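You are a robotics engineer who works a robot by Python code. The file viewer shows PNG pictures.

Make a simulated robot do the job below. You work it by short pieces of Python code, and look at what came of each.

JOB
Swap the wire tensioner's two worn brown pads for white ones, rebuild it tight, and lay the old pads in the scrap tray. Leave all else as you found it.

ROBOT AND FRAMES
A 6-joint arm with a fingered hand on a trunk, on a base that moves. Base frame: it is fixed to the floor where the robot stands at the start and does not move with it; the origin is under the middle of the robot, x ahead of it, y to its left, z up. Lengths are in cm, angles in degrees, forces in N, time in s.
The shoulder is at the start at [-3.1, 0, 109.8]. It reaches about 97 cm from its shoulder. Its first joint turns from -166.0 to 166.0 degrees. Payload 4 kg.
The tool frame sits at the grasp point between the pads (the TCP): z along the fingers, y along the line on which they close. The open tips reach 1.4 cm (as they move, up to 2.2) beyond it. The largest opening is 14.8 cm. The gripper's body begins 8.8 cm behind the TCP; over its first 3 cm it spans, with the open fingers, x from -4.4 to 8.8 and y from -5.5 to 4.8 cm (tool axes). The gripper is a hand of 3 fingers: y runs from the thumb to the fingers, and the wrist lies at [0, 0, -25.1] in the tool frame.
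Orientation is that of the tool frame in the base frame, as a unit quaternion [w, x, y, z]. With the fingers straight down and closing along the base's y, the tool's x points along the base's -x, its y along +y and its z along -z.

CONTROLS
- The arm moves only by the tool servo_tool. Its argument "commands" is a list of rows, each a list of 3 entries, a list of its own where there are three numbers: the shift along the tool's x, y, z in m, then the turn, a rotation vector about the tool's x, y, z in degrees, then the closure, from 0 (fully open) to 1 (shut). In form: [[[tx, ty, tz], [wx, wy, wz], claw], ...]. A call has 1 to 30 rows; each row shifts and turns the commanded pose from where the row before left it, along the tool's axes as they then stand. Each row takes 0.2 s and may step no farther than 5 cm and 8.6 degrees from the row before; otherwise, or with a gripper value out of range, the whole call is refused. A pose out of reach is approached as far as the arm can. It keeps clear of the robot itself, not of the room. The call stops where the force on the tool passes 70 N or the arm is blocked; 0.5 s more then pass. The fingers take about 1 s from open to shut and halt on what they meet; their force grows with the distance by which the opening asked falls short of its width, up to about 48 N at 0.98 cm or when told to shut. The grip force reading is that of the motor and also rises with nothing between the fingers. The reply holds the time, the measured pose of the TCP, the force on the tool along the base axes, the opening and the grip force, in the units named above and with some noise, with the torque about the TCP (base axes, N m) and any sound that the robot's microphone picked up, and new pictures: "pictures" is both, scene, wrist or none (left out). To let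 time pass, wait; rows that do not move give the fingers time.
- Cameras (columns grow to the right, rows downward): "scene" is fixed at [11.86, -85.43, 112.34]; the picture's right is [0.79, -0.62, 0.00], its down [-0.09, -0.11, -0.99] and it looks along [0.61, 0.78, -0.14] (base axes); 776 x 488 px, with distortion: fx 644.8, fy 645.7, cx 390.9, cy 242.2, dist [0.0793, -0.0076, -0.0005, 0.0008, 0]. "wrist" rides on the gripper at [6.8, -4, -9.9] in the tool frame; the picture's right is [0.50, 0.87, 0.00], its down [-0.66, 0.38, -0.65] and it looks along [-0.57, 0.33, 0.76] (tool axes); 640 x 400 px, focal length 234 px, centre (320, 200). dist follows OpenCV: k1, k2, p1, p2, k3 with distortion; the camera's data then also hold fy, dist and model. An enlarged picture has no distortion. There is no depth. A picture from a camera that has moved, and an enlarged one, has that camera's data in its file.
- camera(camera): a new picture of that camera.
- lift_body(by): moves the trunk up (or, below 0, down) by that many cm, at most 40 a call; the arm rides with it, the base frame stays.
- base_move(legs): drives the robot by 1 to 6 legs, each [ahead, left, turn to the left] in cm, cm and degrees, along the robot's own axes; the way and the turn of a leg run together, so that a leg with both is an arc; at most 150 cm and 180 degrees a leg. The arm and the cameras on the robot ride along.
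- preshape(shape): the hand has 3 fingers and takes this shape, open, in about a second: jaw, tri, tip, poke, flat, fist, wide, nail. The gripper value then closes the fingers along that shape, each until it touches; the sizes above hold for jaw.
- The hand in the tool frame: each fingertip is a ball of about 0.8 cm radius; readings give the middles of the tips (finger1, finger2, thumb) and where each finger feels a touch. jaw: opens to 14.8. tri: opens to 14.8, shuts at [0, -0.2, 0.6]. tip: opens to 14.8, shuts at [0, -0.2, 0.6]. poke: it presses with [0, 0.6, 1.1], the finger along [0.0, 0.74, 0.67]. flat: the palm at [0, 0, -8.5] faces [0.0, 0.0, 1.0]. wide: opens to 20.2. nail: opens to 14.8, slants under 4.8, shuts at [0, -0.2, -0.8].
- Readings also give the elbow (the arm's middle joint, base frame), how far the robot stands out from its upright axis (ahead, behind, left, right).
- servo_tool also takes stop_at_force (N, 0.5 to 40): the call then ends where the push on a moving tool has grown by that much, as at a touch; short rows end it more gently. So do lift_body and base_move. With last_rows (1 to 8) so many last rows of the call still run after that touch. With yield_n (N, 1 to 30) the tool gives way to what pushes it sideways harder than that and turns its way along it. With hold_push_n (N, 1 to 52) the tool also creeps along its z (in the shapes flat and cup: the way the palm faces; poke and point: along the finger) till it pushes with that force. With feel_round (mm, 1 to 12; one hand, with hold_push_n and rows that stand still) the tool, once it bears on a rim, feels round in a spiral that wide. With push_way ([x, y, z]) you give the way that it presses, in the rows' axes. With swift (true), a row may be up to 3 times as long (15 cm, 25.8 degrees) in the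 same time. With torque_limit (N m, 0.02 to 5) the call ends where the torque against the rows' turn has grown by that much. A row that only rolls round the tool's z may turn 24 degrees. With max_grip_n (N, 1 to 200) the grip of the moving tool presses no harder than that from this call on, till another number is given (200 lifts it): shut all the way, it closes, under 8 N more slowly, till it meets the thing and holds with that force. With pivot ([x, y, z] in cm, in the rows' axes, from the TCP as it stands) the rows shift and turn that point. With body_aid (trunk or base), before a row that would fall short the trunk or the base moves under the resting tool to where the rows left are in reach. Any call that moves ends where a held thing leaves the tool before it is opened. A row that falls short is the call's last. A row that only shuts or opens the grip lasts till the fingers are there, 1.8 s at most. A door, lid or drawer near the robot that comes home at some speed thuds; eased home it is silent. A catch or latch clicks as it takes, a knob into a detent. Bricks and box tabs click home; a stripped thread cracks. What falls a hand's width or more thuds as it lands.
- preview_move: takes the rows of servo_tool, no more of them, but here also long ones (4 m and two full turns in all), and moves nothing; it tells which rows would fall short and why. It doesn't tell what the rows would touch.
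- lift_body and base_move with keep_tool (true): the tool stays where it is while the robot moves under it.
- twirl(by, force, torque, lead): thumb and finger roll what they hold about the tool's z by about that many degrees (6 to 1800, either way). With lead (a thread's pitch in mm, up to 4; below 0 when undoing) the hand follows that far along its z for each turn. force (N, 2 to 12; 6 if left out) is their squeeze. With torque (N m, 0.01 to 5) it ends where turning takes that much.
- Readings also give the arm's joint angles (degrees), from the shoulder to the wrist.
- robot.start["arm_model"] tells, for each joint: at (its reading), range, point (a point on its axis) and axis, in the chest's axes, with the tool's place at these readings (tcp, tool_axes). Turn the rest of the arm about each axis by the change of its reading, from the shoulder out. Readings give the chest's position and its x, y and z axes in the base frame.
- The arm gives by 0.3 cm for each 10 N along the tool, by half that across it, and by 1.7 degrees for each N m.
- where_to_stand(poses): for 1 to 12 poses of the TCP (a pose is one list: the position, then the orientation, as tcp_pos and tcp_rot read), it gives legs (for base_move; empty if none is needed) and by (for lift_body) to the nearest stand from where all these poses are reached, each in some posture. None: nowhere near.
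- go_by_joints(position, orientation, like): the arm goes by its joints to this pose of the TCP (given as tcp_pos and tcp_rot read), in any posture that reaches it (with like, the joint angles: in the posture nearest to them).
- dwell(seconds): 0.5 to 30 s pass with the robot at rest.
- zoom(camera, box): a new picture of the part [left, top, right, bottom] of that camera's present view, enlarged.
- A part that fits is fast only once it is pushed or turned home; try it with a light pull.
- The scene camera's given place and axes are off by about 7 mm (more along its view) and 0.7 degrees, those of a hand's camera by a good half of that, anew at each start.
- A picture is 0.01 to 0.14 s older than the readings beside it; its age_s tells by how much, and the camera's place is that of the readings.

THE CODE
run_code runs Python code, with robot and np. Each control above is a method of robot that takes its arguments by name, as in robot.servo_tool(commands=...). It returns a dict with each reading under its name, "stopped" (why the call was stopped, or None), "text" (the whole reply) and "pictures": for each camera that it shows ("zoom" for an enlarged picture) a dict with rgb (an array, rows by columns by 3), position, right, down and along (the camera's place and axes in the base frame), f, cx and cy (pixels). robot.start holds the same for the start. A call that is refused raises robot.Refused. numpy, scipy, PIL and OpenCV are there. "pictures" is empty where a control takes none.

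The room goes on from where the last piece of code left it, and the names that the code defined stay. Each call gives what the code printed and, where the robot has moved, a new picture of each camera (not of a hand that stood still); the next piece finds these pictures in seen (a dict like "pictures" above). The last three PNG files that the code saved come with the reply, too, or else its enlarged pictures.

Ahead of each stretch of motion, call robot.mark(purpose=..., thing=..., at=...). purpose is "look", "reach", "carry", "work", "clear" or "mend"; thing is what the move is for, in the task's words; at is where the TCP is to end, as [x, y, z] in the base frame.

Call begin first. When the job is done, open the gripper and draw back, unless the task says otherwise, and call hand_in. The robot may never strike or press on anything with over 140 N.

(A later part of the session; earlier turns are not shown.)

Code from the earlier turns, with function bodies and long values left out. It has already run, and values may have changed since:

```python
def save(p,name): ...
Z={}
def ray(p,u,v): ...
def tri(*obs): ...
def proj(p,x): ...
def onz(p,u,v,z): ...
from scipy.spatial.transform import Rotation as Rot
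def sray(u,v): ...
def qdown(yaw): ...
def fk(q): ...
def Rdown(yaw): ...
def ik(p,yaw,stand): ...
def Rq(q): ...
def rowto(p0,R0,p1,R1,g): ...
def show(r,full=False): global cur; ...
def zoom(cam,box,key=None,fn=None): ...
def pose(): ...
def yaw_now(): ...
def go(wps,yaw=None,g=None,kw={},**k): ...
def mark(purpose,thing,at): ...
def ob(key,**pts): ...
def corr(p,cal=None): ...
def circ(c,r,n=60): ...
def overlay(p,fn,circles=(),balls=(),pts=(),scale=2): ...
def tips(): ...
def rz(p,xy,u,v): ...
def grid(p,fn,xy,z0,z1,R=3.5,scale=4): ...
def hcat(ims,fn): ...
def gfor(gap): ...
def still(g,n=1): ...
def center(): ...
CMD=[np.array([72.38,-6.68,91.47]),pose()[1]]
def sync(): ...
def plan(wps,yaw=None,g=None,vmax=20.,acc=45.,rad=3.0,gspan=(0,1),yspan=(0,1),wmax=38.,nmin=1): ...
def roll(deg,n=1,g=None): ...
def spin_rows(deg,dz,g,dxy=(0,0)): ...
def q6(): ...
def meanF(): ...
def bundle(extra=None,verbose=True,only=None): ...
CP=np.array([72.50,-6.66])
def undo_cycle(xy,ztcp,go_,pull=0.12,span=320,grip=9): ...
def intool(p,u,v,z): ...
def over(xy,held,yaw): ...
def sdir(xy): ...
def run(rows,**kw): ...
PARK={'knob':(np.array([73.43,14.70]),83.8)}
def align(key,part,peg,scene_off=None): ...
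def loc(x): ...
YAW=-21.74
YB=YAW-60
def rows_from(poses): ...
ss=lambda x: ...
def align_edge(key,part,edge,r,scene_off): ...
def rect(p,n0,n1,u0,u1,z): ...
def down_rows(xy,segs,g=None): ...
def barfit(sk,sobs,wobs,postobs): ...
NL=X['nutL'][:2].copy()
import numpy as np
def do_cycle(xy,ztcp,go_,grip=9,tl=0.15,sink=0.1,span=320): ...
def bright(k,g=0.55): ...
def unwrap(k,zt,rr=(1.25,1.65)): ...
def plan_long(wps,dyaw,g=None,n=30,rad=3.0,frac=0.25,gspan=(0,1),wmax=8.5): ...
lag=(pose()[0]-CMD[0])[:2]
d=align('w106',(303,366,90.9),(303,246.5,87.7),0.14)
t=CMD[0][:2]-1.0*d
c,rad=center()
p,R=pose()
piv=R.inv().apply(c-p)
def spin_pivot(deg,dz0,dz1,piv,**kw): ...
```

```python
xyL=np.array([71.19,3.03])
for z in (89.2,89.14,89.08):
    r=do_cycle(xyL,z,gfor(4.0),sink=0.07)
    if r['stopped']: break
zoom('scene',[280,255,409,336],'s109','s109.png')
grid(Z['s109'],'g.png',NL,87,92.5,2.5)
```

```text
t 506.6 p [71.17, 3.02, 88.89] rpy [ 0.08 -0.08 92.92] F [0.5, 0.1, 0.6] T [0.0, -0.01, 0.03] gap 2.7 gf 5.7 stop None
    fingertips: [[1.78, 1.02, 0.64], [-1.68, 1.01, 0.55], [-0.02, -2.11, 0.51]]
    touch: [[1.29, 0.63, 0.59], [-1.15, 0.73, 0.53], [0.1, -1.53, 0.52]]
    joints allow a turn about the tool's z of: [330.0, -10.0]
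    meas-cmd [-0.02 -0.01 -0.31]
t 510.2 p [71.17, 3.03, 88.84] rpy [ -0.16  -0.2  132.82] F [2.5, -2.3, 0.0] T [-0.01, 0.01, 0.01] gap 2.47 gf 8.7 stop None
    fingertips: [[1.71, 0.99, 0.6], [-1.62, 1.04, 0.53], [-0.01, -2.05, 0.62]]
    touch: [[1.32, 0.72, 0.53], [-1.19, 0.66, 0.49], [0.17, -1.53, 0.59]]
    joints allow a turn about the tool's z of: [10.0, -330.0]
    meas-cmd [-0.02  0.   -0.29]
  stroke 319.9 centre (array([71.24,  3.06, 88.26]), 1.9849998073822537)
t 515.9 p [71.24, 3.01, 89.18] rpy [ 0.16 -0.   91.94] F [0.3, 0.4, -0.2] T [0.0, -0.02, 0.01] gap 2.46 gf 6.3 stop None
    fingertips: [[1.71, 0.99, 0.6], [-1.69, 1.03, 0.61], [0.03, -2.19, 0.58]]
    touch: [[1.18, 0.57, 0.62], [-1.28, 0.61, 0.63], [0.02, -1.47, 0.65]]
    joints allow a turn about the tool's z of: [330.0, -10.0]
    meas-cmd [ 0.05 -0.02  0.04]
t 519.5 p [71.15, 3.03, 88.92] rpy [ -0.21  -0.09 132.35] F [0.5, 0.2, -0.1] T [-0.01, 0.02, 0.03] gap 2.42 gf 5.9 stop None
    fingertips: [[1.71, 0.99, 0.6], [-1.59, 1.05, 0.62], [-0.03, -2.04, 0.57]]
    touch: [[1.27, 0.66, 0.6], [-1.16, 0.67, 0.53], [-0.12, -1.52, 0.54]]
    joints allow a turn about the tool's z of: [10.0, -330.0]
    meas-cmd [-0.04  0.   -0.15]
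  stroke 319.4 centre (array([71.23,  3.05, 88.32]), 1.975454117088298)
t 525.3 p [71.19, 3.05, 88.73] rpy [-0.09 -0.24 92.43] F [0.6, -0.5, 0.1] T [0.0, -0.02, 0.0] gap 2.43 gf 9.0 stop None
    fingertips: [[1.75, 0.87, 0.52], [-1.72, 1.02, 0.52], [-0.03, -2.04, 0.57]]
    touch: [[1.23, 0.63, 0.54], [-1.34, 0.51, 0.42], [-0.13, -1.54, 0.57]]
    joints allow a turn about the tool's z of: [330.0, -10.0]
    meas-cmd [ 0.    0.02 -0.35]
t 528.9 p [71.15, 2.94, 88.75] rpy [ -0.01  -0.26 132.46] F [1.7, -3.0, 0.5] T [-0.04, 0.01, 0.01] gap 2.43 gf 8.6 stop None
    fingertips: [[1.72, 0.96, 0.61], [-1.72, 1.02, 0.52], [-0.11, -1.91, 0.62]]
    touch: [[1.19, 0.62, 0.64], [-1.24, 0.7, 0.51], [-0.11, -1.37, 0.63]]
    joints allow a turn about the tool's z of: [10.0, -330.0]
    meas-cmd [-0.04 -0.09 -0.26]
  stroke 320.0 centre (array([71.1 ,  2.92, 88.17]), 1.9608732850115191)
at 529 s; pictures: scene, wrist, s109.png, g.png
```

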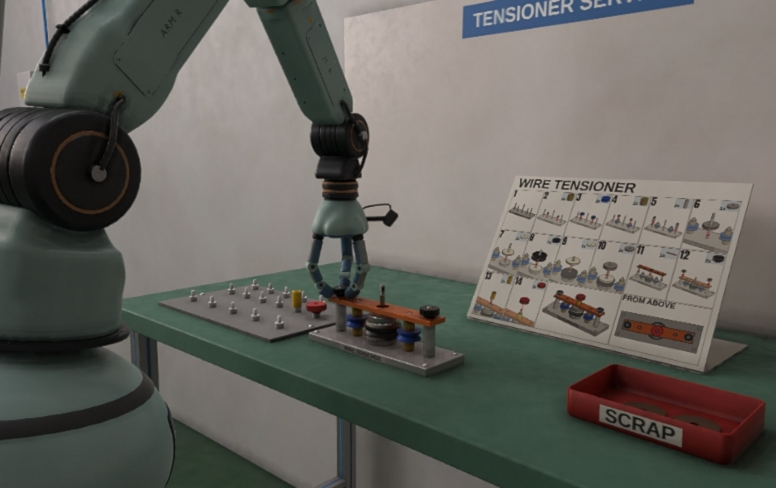

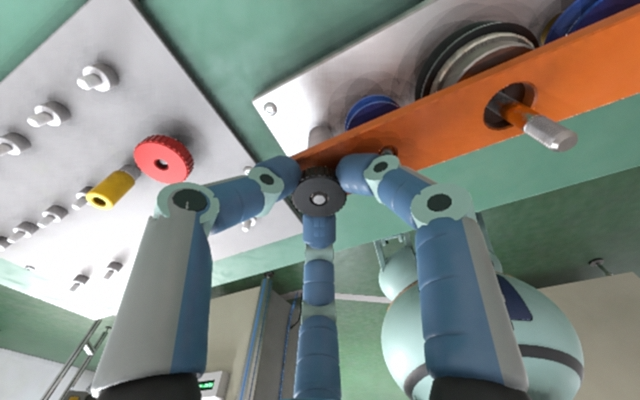

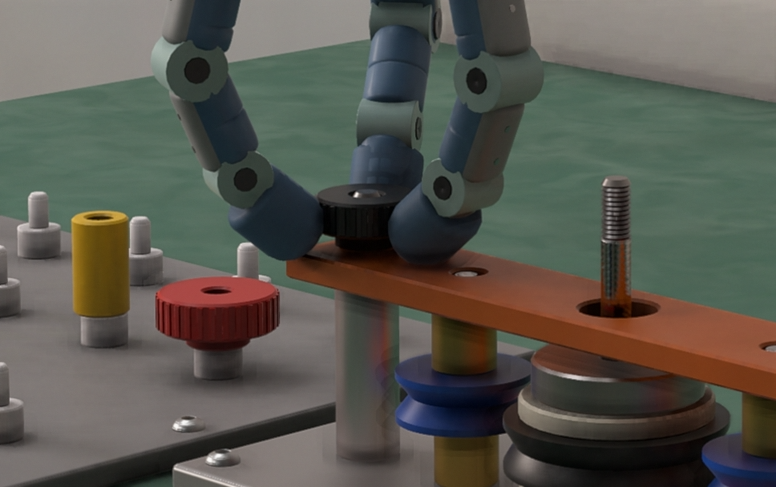

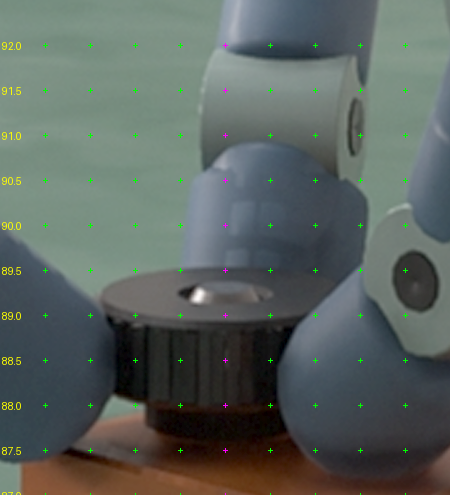

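```python
CMD[0]=CMD[0]+np.array([0,0,-0.22])
r=do_cycle(xyL,89.05,gfor(4.0),grip=14,tl=0.2,sink=0.04)
zoom('scene',[320,278,364,307],'m0');zoom('wrist',[280,160,360,215],'mw0')
hcat([bright('m0',0.45),bright('mw0')],'n.png')
zoom('scene',[280,255,409,336],'s110','s110.png')
grid(Z['s110'],'g.png',NL,87,92.5,2.5)
```

```text
t 534.4 p [71.31, 2.99, 89.24] rpy [ 0.24 -0.09 92.51] F [1.7, -0.6, -0.3] T [0.01, -0.03, -0.03] gap 2.29 gf 9.7 stop None
    fingertips: [[1.67, 1.06, 0.6], [-1.72, 0.95, 0.49], [-0.11, -1.91, 0.62]]
    touch: [[1.16, 0.81, 0.59], [-1.24, 0.82, 0.62], [-0.03, -1.29, 0.59]]
    joints allow a turn about the tool's z of: [330.0, -10.0]
    meas-cmd [ 0.12 -0.04  0.19]
t 538.0 p [71.34, 2.92, 89.0] rpy [ -0.61   0.1  155.65] F [2.4, -2.8, -0.4] T [0.06, 0.01, 0.25] gap 2.35 gf 14.0 stop stopped in row 15: the torque grew by the amount asked; the commanded pose is now the measured one
    fingertips: [[1.61, 0.69, 0.46], [-1.52, 1.51, 0.48], [-0.03, -1.78, 0.66]]
    touch: [[1.14, 0.55, 0.49], [-1.17, 0.96, 0.55], [-0.02, -1.26, 0.6]]
    joints allow a turn about the tool's z of: [30.0, -310.0]
    stopped in row 15: the torque grew by the amount asked; the commanded pose is now the measured one
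    meas-cmd [ 0.15 -0.11 -0.03]
  stroke 296.5 centre (array([71.1 ,  2.9 , 88.47]), 1.909409483234907)
at 538 s; pictures: scene, wrist, n.png, s110.png, g.png
```

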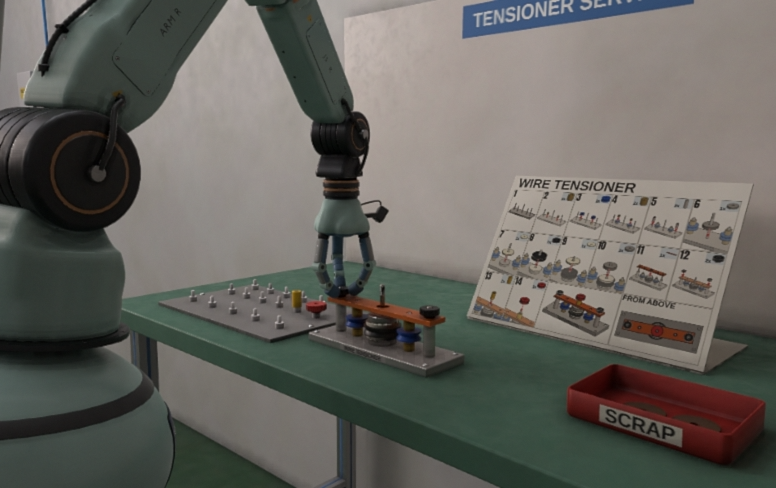

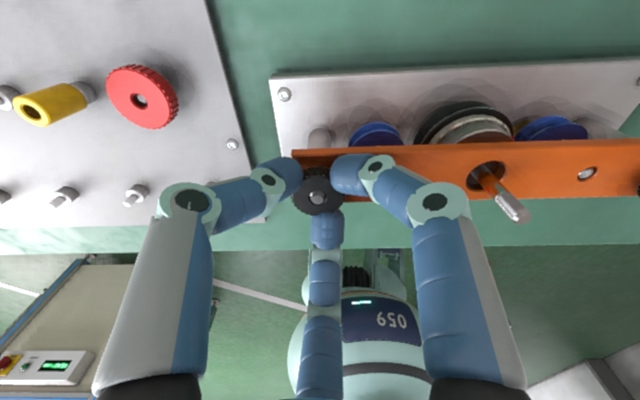

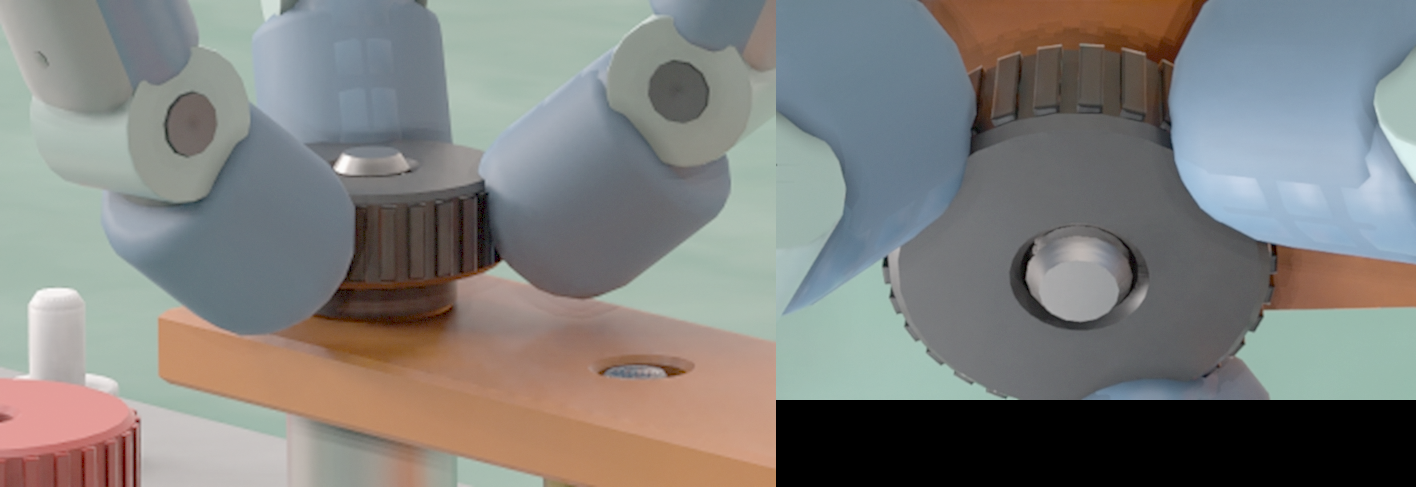

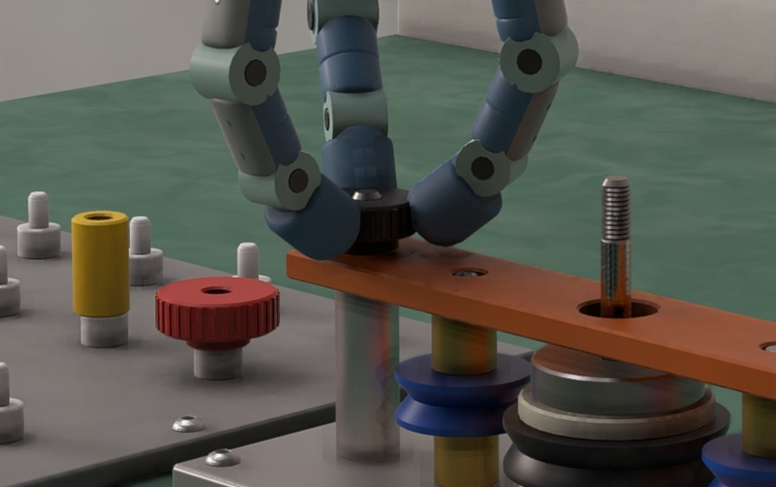

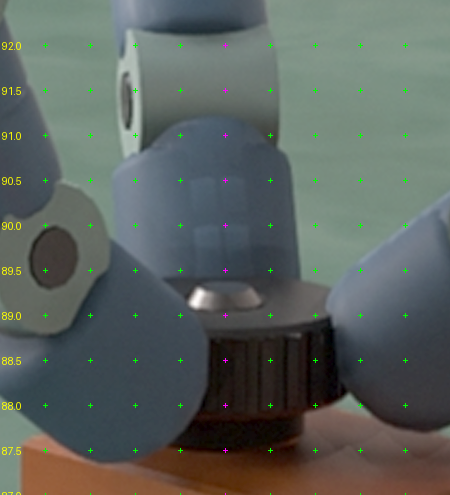

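```python
CMD[0]=pose()[0].copy();CMD[1]=pose()[1]
d=CMD[1].inv().apply(np.r_[np.array([71.22,3.0])-CMD[0][:2],0])/100
rows=[[[float(d[0]/4),float(d[1]/4),0.],[0.,0.,2.5],1.0]]*4
r=run(rows,torque_limit=0.15,max_grip_n=15)
print(q6())
zoom('scene',[320,278,364,307],'m1')
hcat([bright(k,0.45).crop((250,100,600,380)).resize((700,560)) for k in ('m0','m1')],'n.png')
```

```text
t 539.5 p [71.31, 2.91, 89.01] rpy [ -0.43   0.23 146.28] F [3.1, -5.0, 0.6] T [-0.03, -0.01, 0.46] gap 2.35 gf 15.0 stop None
    fingertips: [[1.67, 0.83, 0.48], [-1.46, 1.56, 0.5], [-0.07, -1.92, 0.67]]
    touch: [[1.16, 0.64, 0.53], [-1.16, 1.06, 0.52], [0.13, -1.39, 0.63]]
    joints allow a turn about the tool's z of: [20.0, -320.0]
    meas-cmd [ 0.08 -0.1   0.01]
146.2
at 540 s; pictures: scene, wrist, n.png
```

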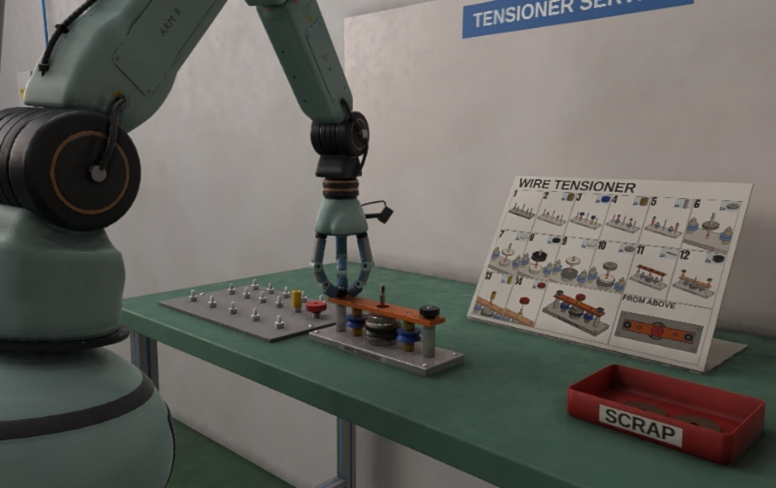

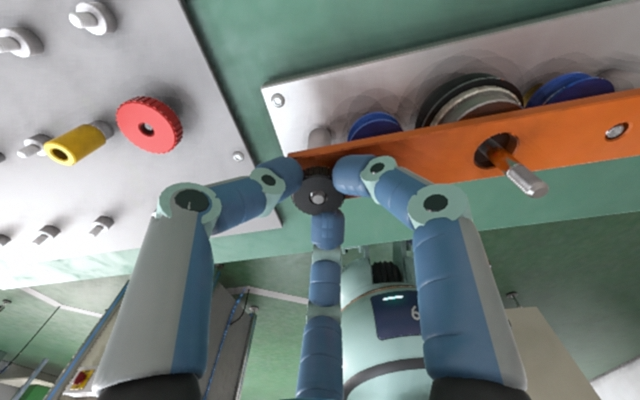

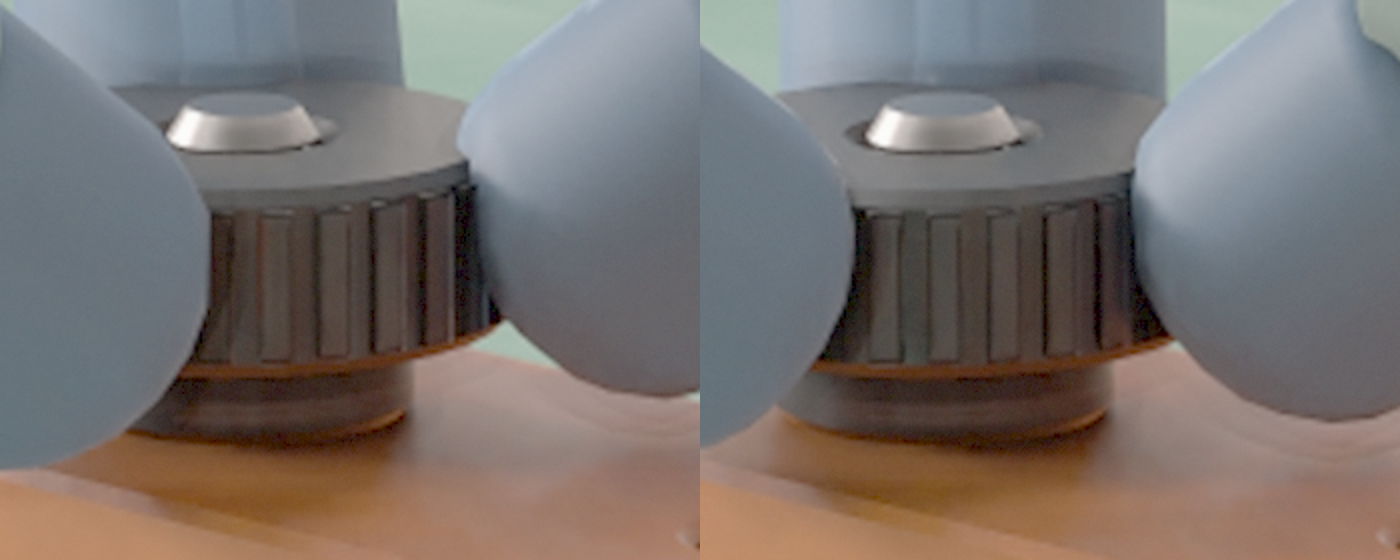

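```python
mark('clear','left black nut',[*NL,91.5])
run(still(gfor(4.0)),max_grip_n=9)
CMD[1]=Rdown(yaw_now())
xy=np.array([72.58,20.18])
YS=YAW-120
mark('reach','yellow sleeve',[*xy,84.85])
rows=plan([[*CMD[0][:2],92.2],[72.3,17,91.5],[*xy,89.5],[*xy,87.3]],YS,gfor(3.4),vmax=14,acc=20,rad=[2.0,3,1.5],gspan=(0.3,0.8),yspan=(0.05,0.9))
print(len(rows))
run(rows);print(q6())
zoom('wrist',[240,100,410,206],'w111','w111.png')
zoom('scene',[240,250,369,331],'s111','s111.png')
```

```text
t 541.6 p [71.34, 2.87, 89.0] rpy [ -0.32   0.26 146.75] F [-0.7, 0.0, 0.2] T [-0.01, -0.05, 0.0] gap 4.05 gf 0.2 stop None
    mean force: [0.04, -0.08, 0.32]
    fingertips: [[2.49, 1.44, 0.53], [-2.44, 1.49, 0.54], [0.01, -2.83, 0.53]]
    joints allow a turn about the tool's z of: [20.0, -320.0]
    meas-cmd [ 0.11 -0.14 -0.  ]
17
t 545.4 p [72.83, 20.29, 87.49] rpy [   0.04    0.47 -142.8 ] F [0.4, -0.5, -0.9] T [-0.01, 0.0, 0.01] gap 3.58 gf 0.0 stop None
    fingertips: [[2.16, 1.16, 0.58], [-2.08, 1.21, 0.64], [0.05, -2.45, 0.44]]
    joints allow a turn about the tool's z of: [80.0, -260.0]
    meas-cmd [0.25 0.11 0.19]
93.3
at 545 s; pictures: scene, wrist, w111.png, s111.png
```

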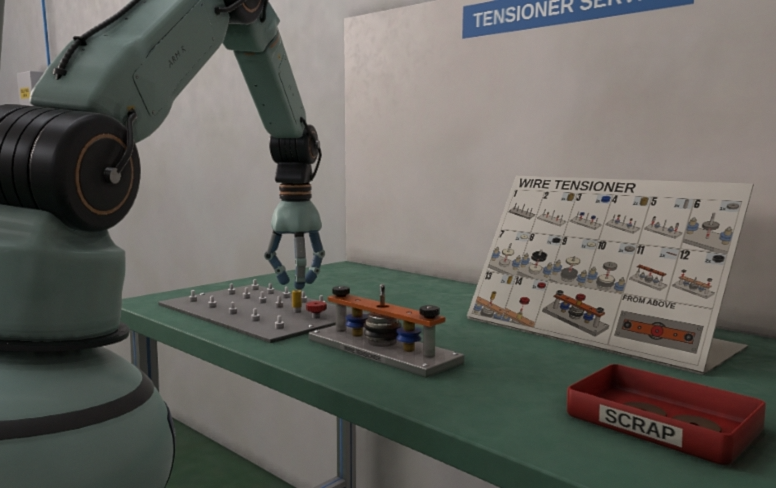

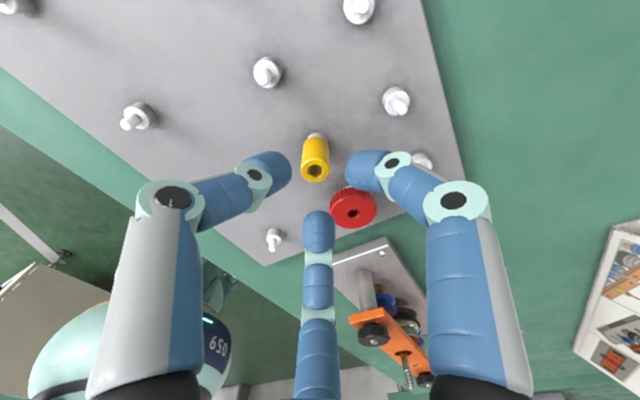

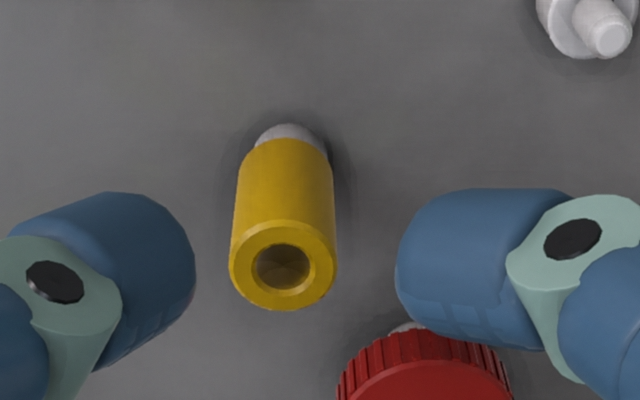

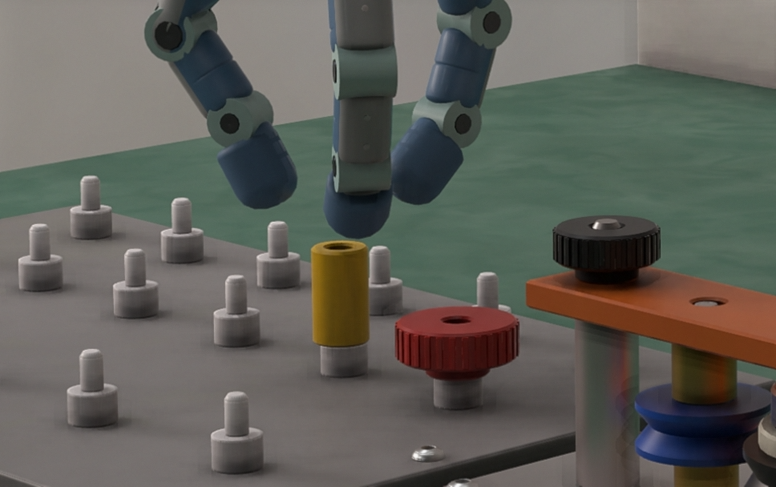

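```python
x=onz(corr(Z['w111']),282,266,85.3);print(x)
CMD[0]=CMD[0]+np.array([0.15,0.0,0.1]);CMD[1]=Rdown(YS-0.5)
xy=(x[:2]+np.array([72.55,20.22]))/2
rows=plan([[*xy,86.3],[*xy,84.82]],YS,None,vmax=6,acc=15,rad=1.0)
run(rows+still(1.0),max_grip_n=9)
print(center())
zoom('wrist',[240,110,410,216],'w112','w112.png')
zoom('scene',[240,250,369,331],'s112','s112.png')
```

```text
[72.61 20.4  85.3 ]
t 548.4 p [72.87, 20.47, 85.0] rpy [   0.26    0.4  -142.44] F [-0.9, -1.3, 0.4] T [-0.03, 0.0, -0.04] gap 1.56 gf 6.0 stop None
    fingertips: [[1.09, 0.63, 0.54], [-1.2, 0.74, 0.55], [0.01, -1.59, 0.55]]
    touch: [[0.58, 0.26, 0.5], [-0.79, 0.45, 0.56], [-0.13, -1.0, 0.55]]
    joints allow a turn about the tool's z of: [80.0, -260.0]
    meas-cmd [0.29 0.16 0.18]
(array([72.7 , 20.54, 84.45]), 1.4280925011796632)
at 548 s; pictures: scene, wrist, w112.png, s112.png
```

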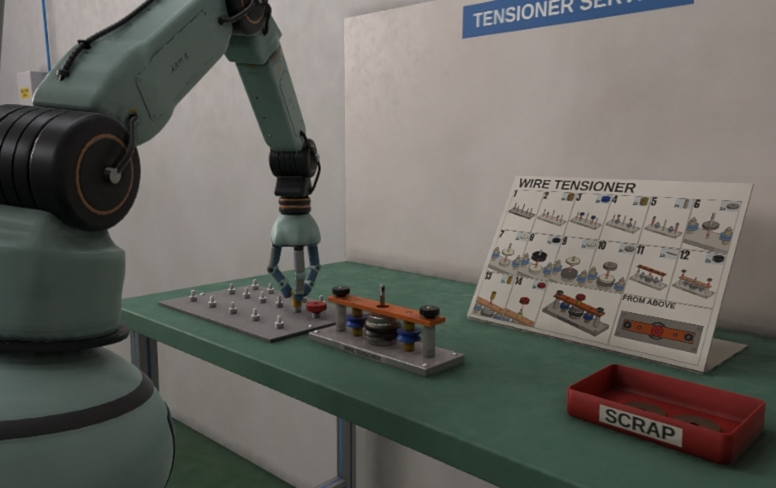

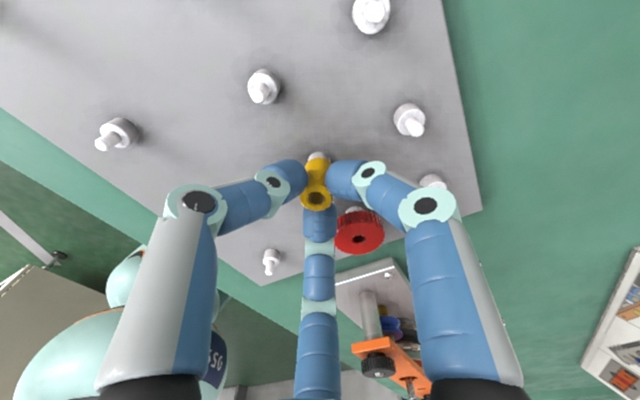

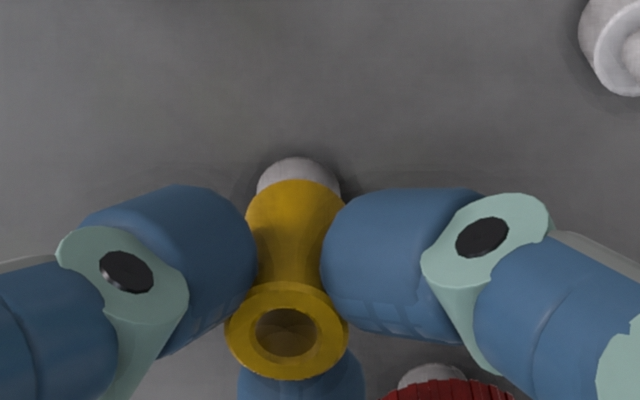

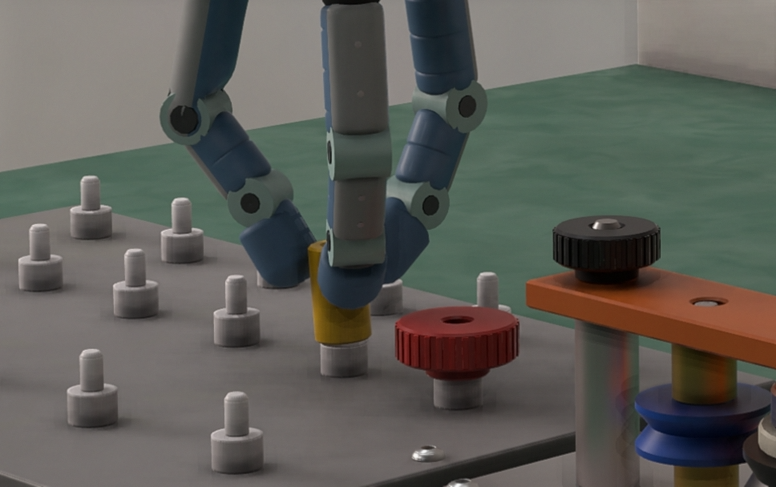

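```python
CMD[0]=CMD[0]+np.array([0.2,0.1,0.1]);CMD[1]=Rdown(YS-0.5)
h=intool(Z['w112'],286,332,85.3);print(h)
t=over(CP,[h[0],h[1],0],YB);print(t)
mark('carry','yellow sleeve onto the centre post',[*CP,89.2])
xy=CMD[0][:2].copy()
rows=plan([[*xy,90.0],[72.5,10,95.6],[*t,95.6],[*t,94.6]],YB,None,vmax=14,acc=14,rad=[3,4,1.0],yspan=(0.1,0.95))
print(len(rows))
run(rows);print(q6())
zoom('scene',[320,240,449,321],'s113','s113.png')
zoom('wrist',[240,110,410,216],'w113','w113.png')
grid(Z['s113'],'g.png',CP,89,96,2.5)
```

```text
[-0.04 -0.32 -0.3 ]
[72.81 -6.58]
17
t 552.1 p [72.64, -6.73, 94.43] rpy [  0.25   0.06 -81.97] F [-0.7, -0.8, 0.6] T [0.0, 0.01, 0.0] gap 1.69 gf 6.4 stop None
    fingertips: [[1.18, 0.68, 0.52], [-1.27, 0.72, 0.64], [0.02, -1.53, 0.44]]
    touch: [[0.64, 0.3, 0.49], [-0.94, 0.24, 0.59], [-0.11, -0.95, 0.5]]
    joints allow a turn about the tool's z of: [170.0, -170.0]
    meas-cmd [-0.17 -0.15 -0.17]
-0.3
at 552 s; pictures: scene, wrist, s113.png, w113.png, g.png
```

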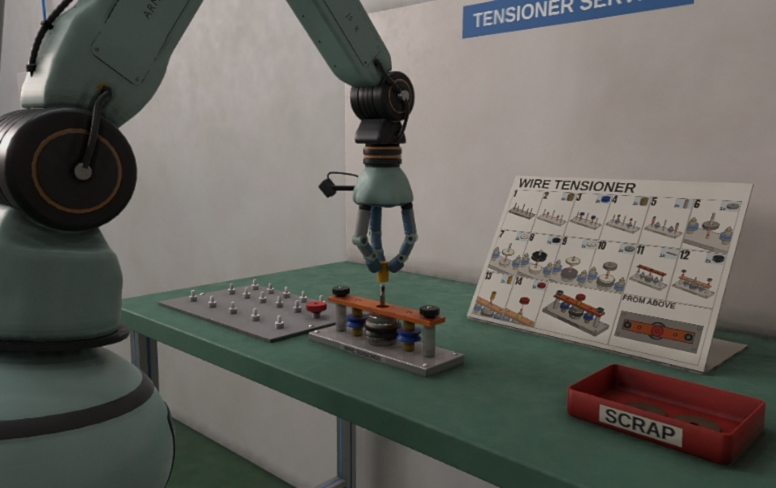

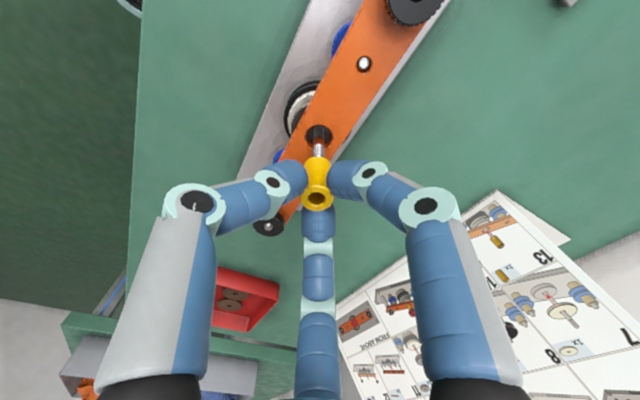

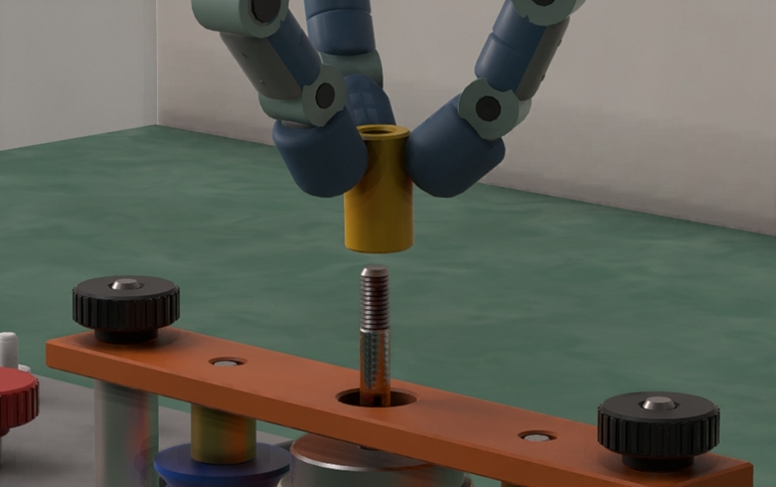

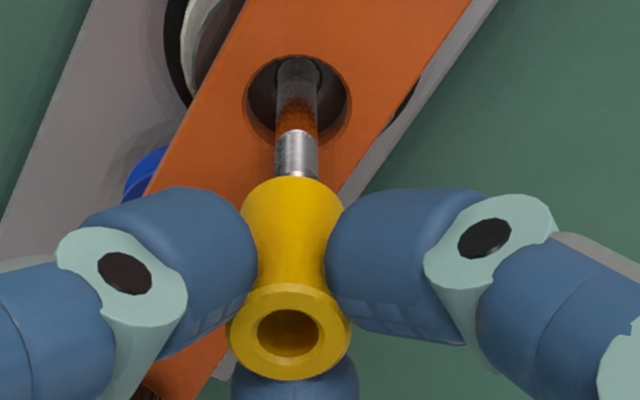

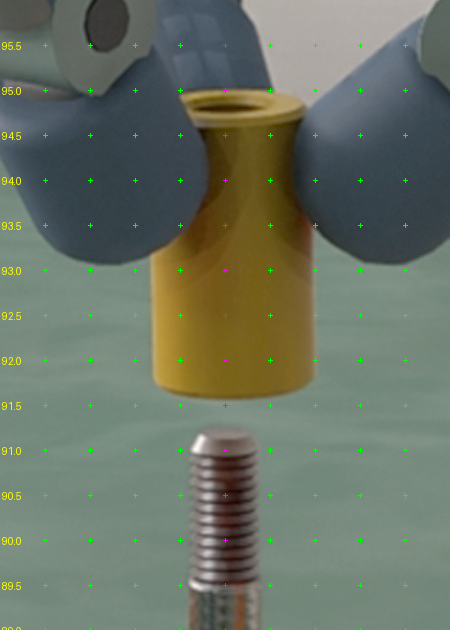

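```python
c=corr(Z['w113'])
e=onz(c,292,177,91.77);v=c['position'][:2]-e[:2];v/=np.linalg.norm(v);b=e[:2]-0.89*v
top=onz(c,288.5,333,94.85);hole=onz(c,297.5,100,87.7);thr=onz(c,296.5,130,89.6)[:2]-0.4*v
print('bottom',b,'top',top,'hole',hole,'thread start',thr,'s',sdir(CP),'v',v)
overlay(Z['w113'],'o.png',circles=[(np.r_[b,91.77],0.89),(np.r_[top[:2],94.85],0.9),(np.r_[thr,89.6],0.4),(np.r_[thr,87.7],1.05),(np.r_[thr,91.1],0.4)])
```

```text
bottom [72.52 -6.73] top [72.39 -6.59 94.85] hole [72.42 -6.45 87.7 ] thread start [72.45 -6.53] s [ 0.79 -0.61] v [-0.6  0.8]
at 552 s; pictures: o.png
```

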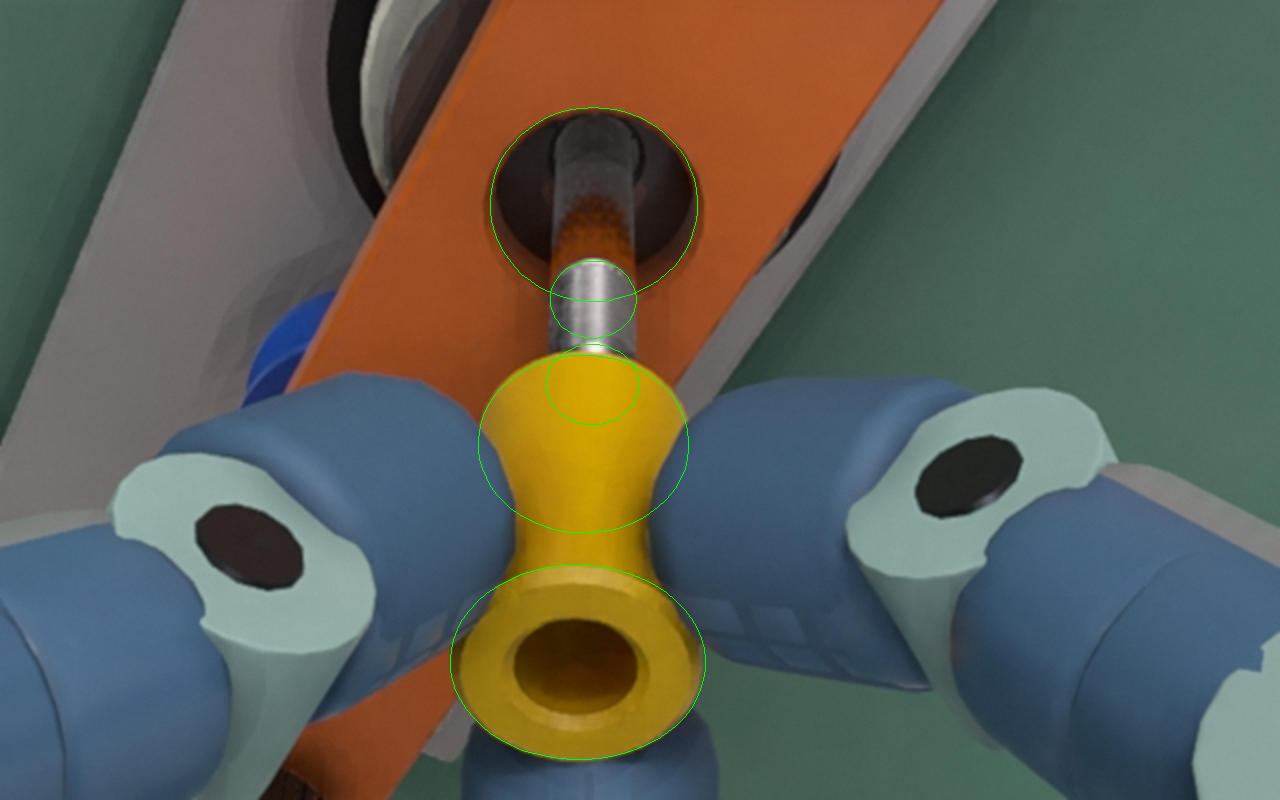

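```python
CMD[0]=CMD[0]+np.array([-0.12,-0.08,-0.15])
lag=(pose()[0]-CMD[0])[:2]
t=CMD[0][:2]+np.array([-0.05,0.13])+0.35*lag
r=run(down_rows(t,[(94.2,0.5),(93.4,0.8),(90.6,2.0),(88.9,1.1)]),stop_at_force=4)
zoom('scene',[320,260,449,341],'s114','s114.png')
zoom('wrist',[240,110,410,216],'w114','w114.png')
grid(Z['s114'],'g.png',CP,85.5,92.5,2.5)
```

```text
t 557.4 p [72.61, -6.44, 89.03] rpy [  0.41   0.05 -81.89] F [1.1, -0.9, 2.9] T [0.0, 0.02, 0.01] gap 1.62 gf 8.6 stop None
    fingertips: [[1.03, 0.64, 0.52], [-1.27, 0.72, 0.64], [0.02, -1.53, 0.44]]
    touch: [[0.53, 0.41, 0.55], [-0.91, 0.4, 0.58], [-0.09, -1.02, 0.45]]
    joints allow a turn about the tool's z of: [170.0, -170.0]
    meas-cmd [-0.01  0.11  0.13]
at 557 s; pictures: scene, wrist, s114.png, w114.png, g.png
```

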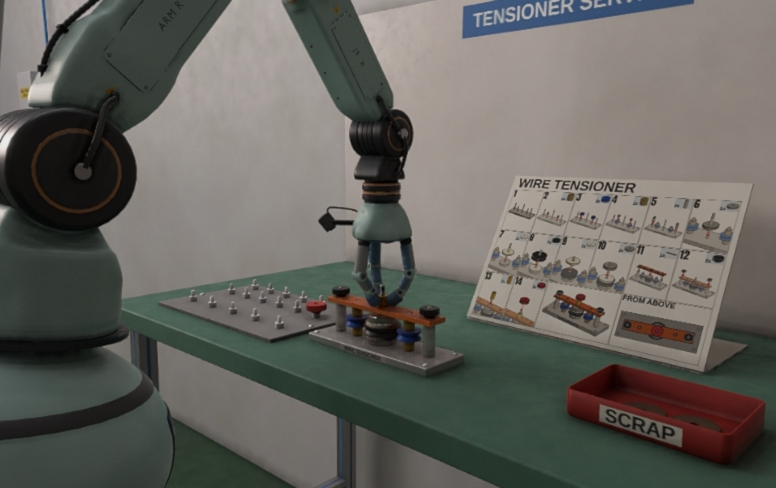

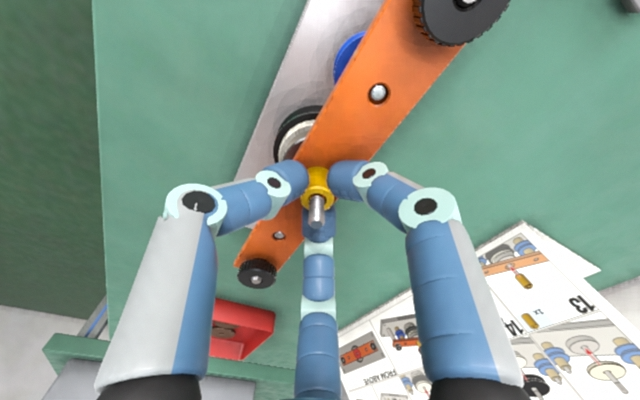

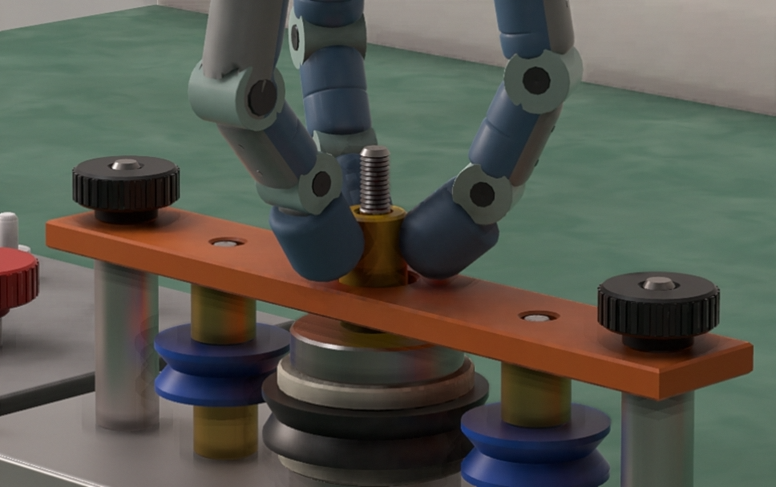

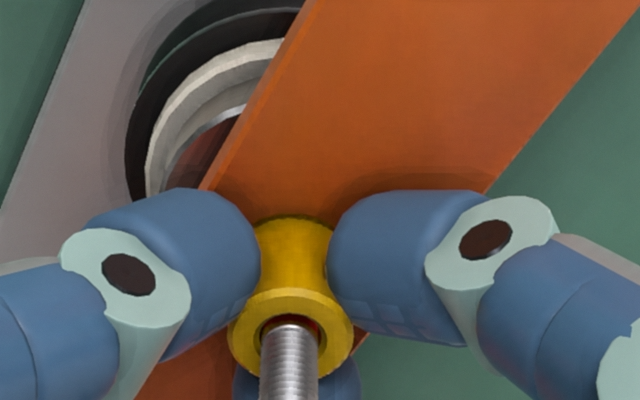

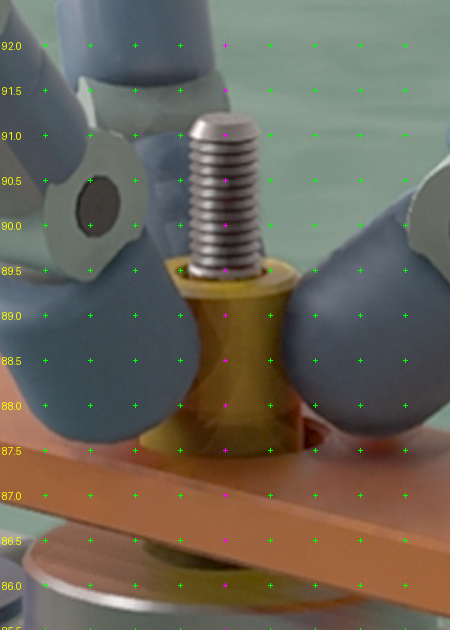

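```python
mark('clear','yellow sleeve',[*CP,93.5])
run(still(gfor(3.4)))
xy=PARK['knob'][0]
mark('reach','red knob',[*xy,83.55])
rows=plan([[*CMD[0][:2],94.6],[73.2,10.5,93.2],[*xy,90.0],[*xy,86.3]],YAW,gfor(5.2),vmax=15,acc=20,rad=[1.8,3,2.0],gspan=(0.25,0.7),yspan=(0.1,0.8))
print(len(rows))
run(rows);print(q6())
zoom('wrist',[240,100,410,206],'w115','w115.png')
zoom('scene',[320,275,449,356],'s115','s115.png')
```

```text
t 558.5 p [72.5, -6.35, 88.93] rpy [  0.4   -0.11 -81.89] F [-0.3, 0.2, 0.4] T [0.01, 0.01, -0.02] gap 3.56 gf 0.1 stop None
    mean force: [-0.1, -0.06, 1.39]
    fingertips: [[2.19, 1.33, 0.61], [-2.18, 1.19, 0.64], [-0.03, -2.67, 0.58]]
    joints allow a turn about the tool's z of: [170.0, -170.0]
    meas-cmd [-0.12  0.2   0.03]
16
t 562.0 p [73.37, 14.83, 86.43] rpy [  0.56   0.11 -21.68] F [0.0, -0.4, 0.2] T [-0.01, 0.0, 0.03] gap 5.15 gf 0.0 stop None
    fingertips: [[2.92, 1.71, 0.62], [-2.9, 1.69, 0.62], [-0.04, -3.37, 0.64]]
    joints allow a turn about the tool's z of: [200.0, -140.0]
    meas-cmd [-0.06  0.13  0.13]
-33.8
at 562 s; pictures: scene, wrist, w115.png, s115.png
```

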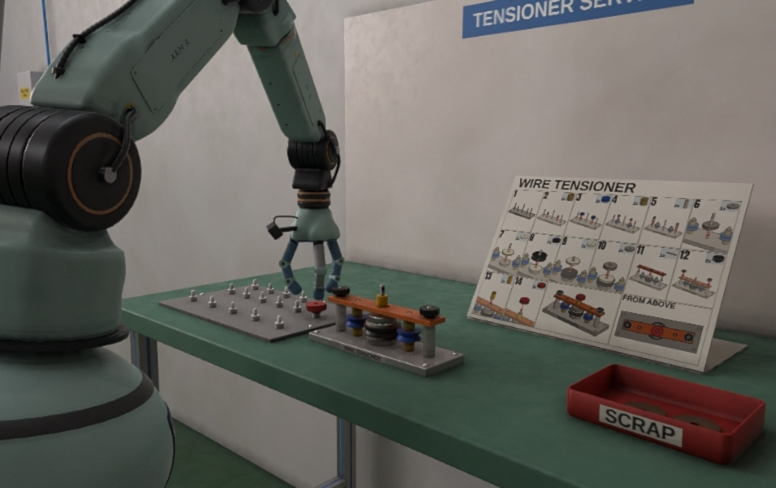

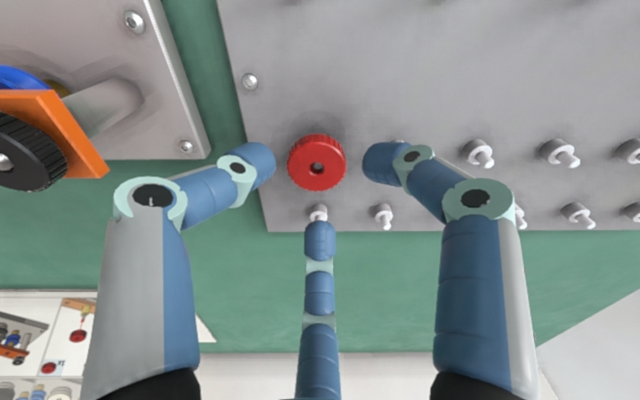

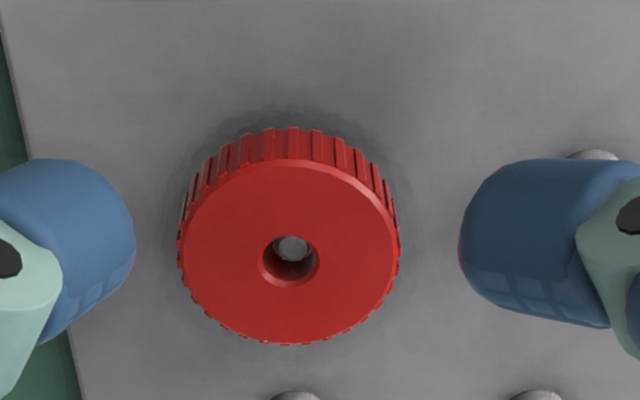

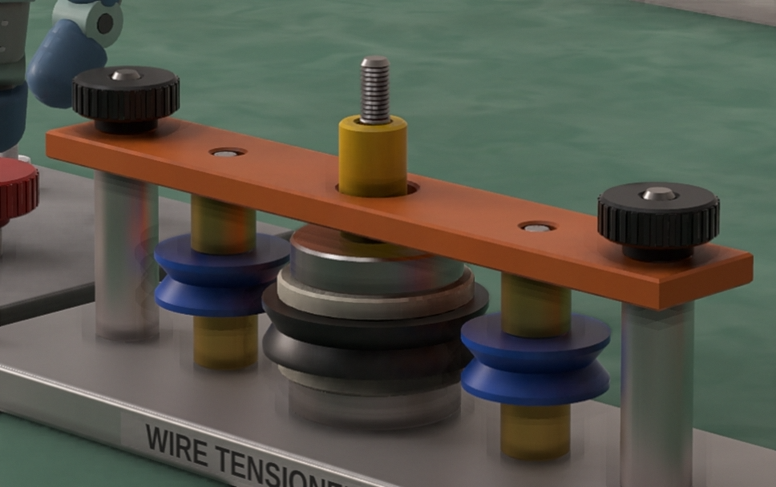

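```python
x=onz(corr(Z['w115']),289,260,83.8);print(x)
CMD[0]=CMD[0]+np.array([-0.05,0.1,0.08]);CMD[1]=Rot.from_rotvec(np.radians([0.25,-0.25,0]))*CMD[1]
xy=(x[:2]+PARK['knob'][0])/2
rows=plan([[*xy,85.0],[*xy,83.5]],YAW,None,vmax=6,acc=15,rad=1.0)
run(rows+still(1.0),max_grip_n=9)
print(center())
zoom('wrist',[240,110,410,216],'w116','w116.png')
zoom('scene',[240,250,369,331],'s116','s116.png')
```

```text
[73.4  14.64 83.8 ]
t 564.6 p [73.53, 14.68, 83.61] rpy [  0.07   0.25 -21.9 ] F [0.7, 0.1, 0.3] T [0.01, 0.0, 0.0] gap 3.18 gf 8.2 stop None
    fingertips: [[2.11, 1.27, 0.61], [-1.93, 1.11, 0.56], [0.02, -2.26, 0.61]]
    touch: [[1.75, 0.95, 0.5], [-1.36, 0.72, 0.58], [0.04, -1.79, 0.62]]
    joints allow a turn about the tool's z of: [200.0, -140.0]
    meas-cmd [0.11 0.01 0.11]
(array([73.42, 14.78, 83.02]), 2.3185582765358825)
at 565 s; pictures: scene, wrist, w116.png, s116.png
```

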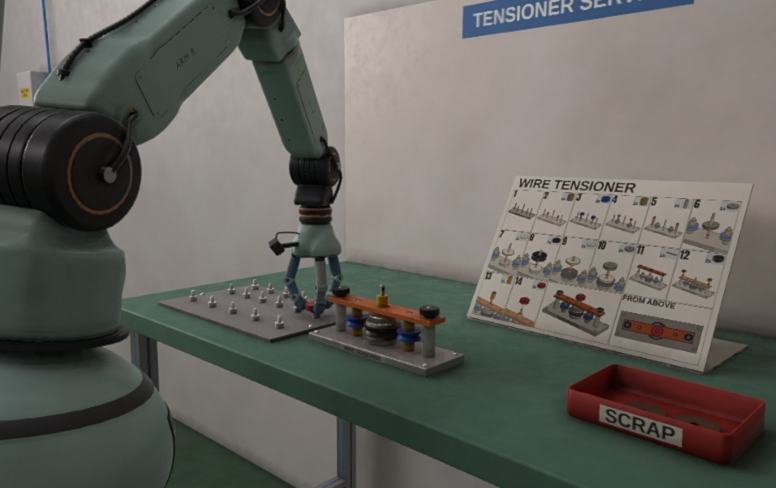

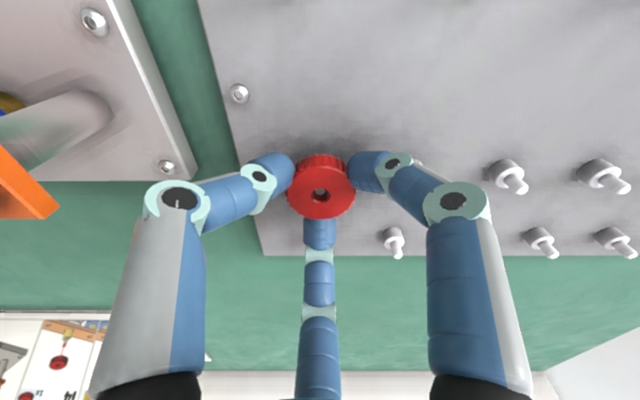

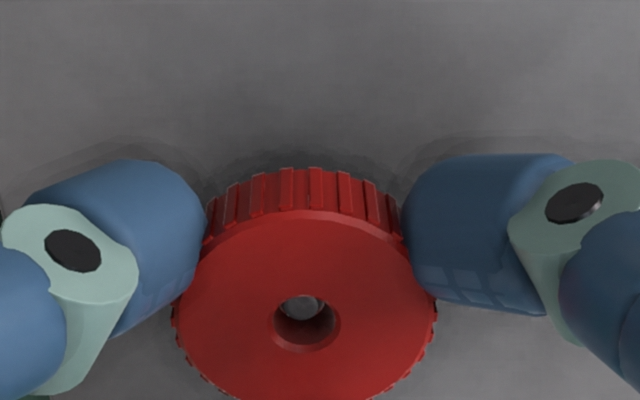

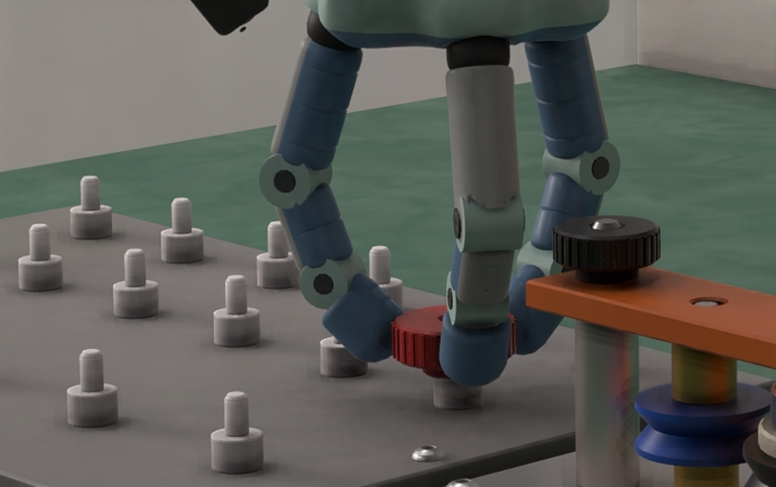

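```python
h=intool(Z['w116'],306,324,83.8);print(h)
t=over(CP,[h[0],h[1],0],78);print(t)
mark('carry','red knob onto the centre post',[*CP,91.4])
xy=CMD[0][:2].copy()
rows=plan([[*xy,92.0],[73.0,5,94.3],[*t,94.3],[*t,93.1]],78,None,vmax=14,acc=14,rad=[4,4,1.1],yspan=(0.08,0.96))
print(len(rows))
run(rows);print(q6())
zoom('scene',[320,240,449,321],'s117','s117.png')
zoom('wrist',[240,110,410,216],'w117','w117.png')
grid(Z['s117'],'g.png',CP,88.5,95,2.8)
```

```text
[ 0.09  0.02 -0.19]
[72.54 -6.58]
23
t 569.5 p [72.6, -6.65, 93.05] rpy [ 0.    0.   77.66] F [0.1, 0.3, -0.3] T [-0.03, 0.01, 0.01] gap 3.18 gf 9.2 stop None
    fingertips: [[2.16, 1.19, 0.52], [-1.76, 1.1, 0.64], [0.02, -2.26, 0.61]]
    touch: [[1.69, 0.94, 0.57], [-1.37, 0.81, 0.63], [0.12, -1.9, 0.62]]
    joints allow a turn about the tool's z of: [330.0, -10.0]
    meas-cmd [ 0.06 -0.07 -0.05]
-159.5
at 569 s; pictures: scene, wrist, s117.png, w117.png, g.png
```

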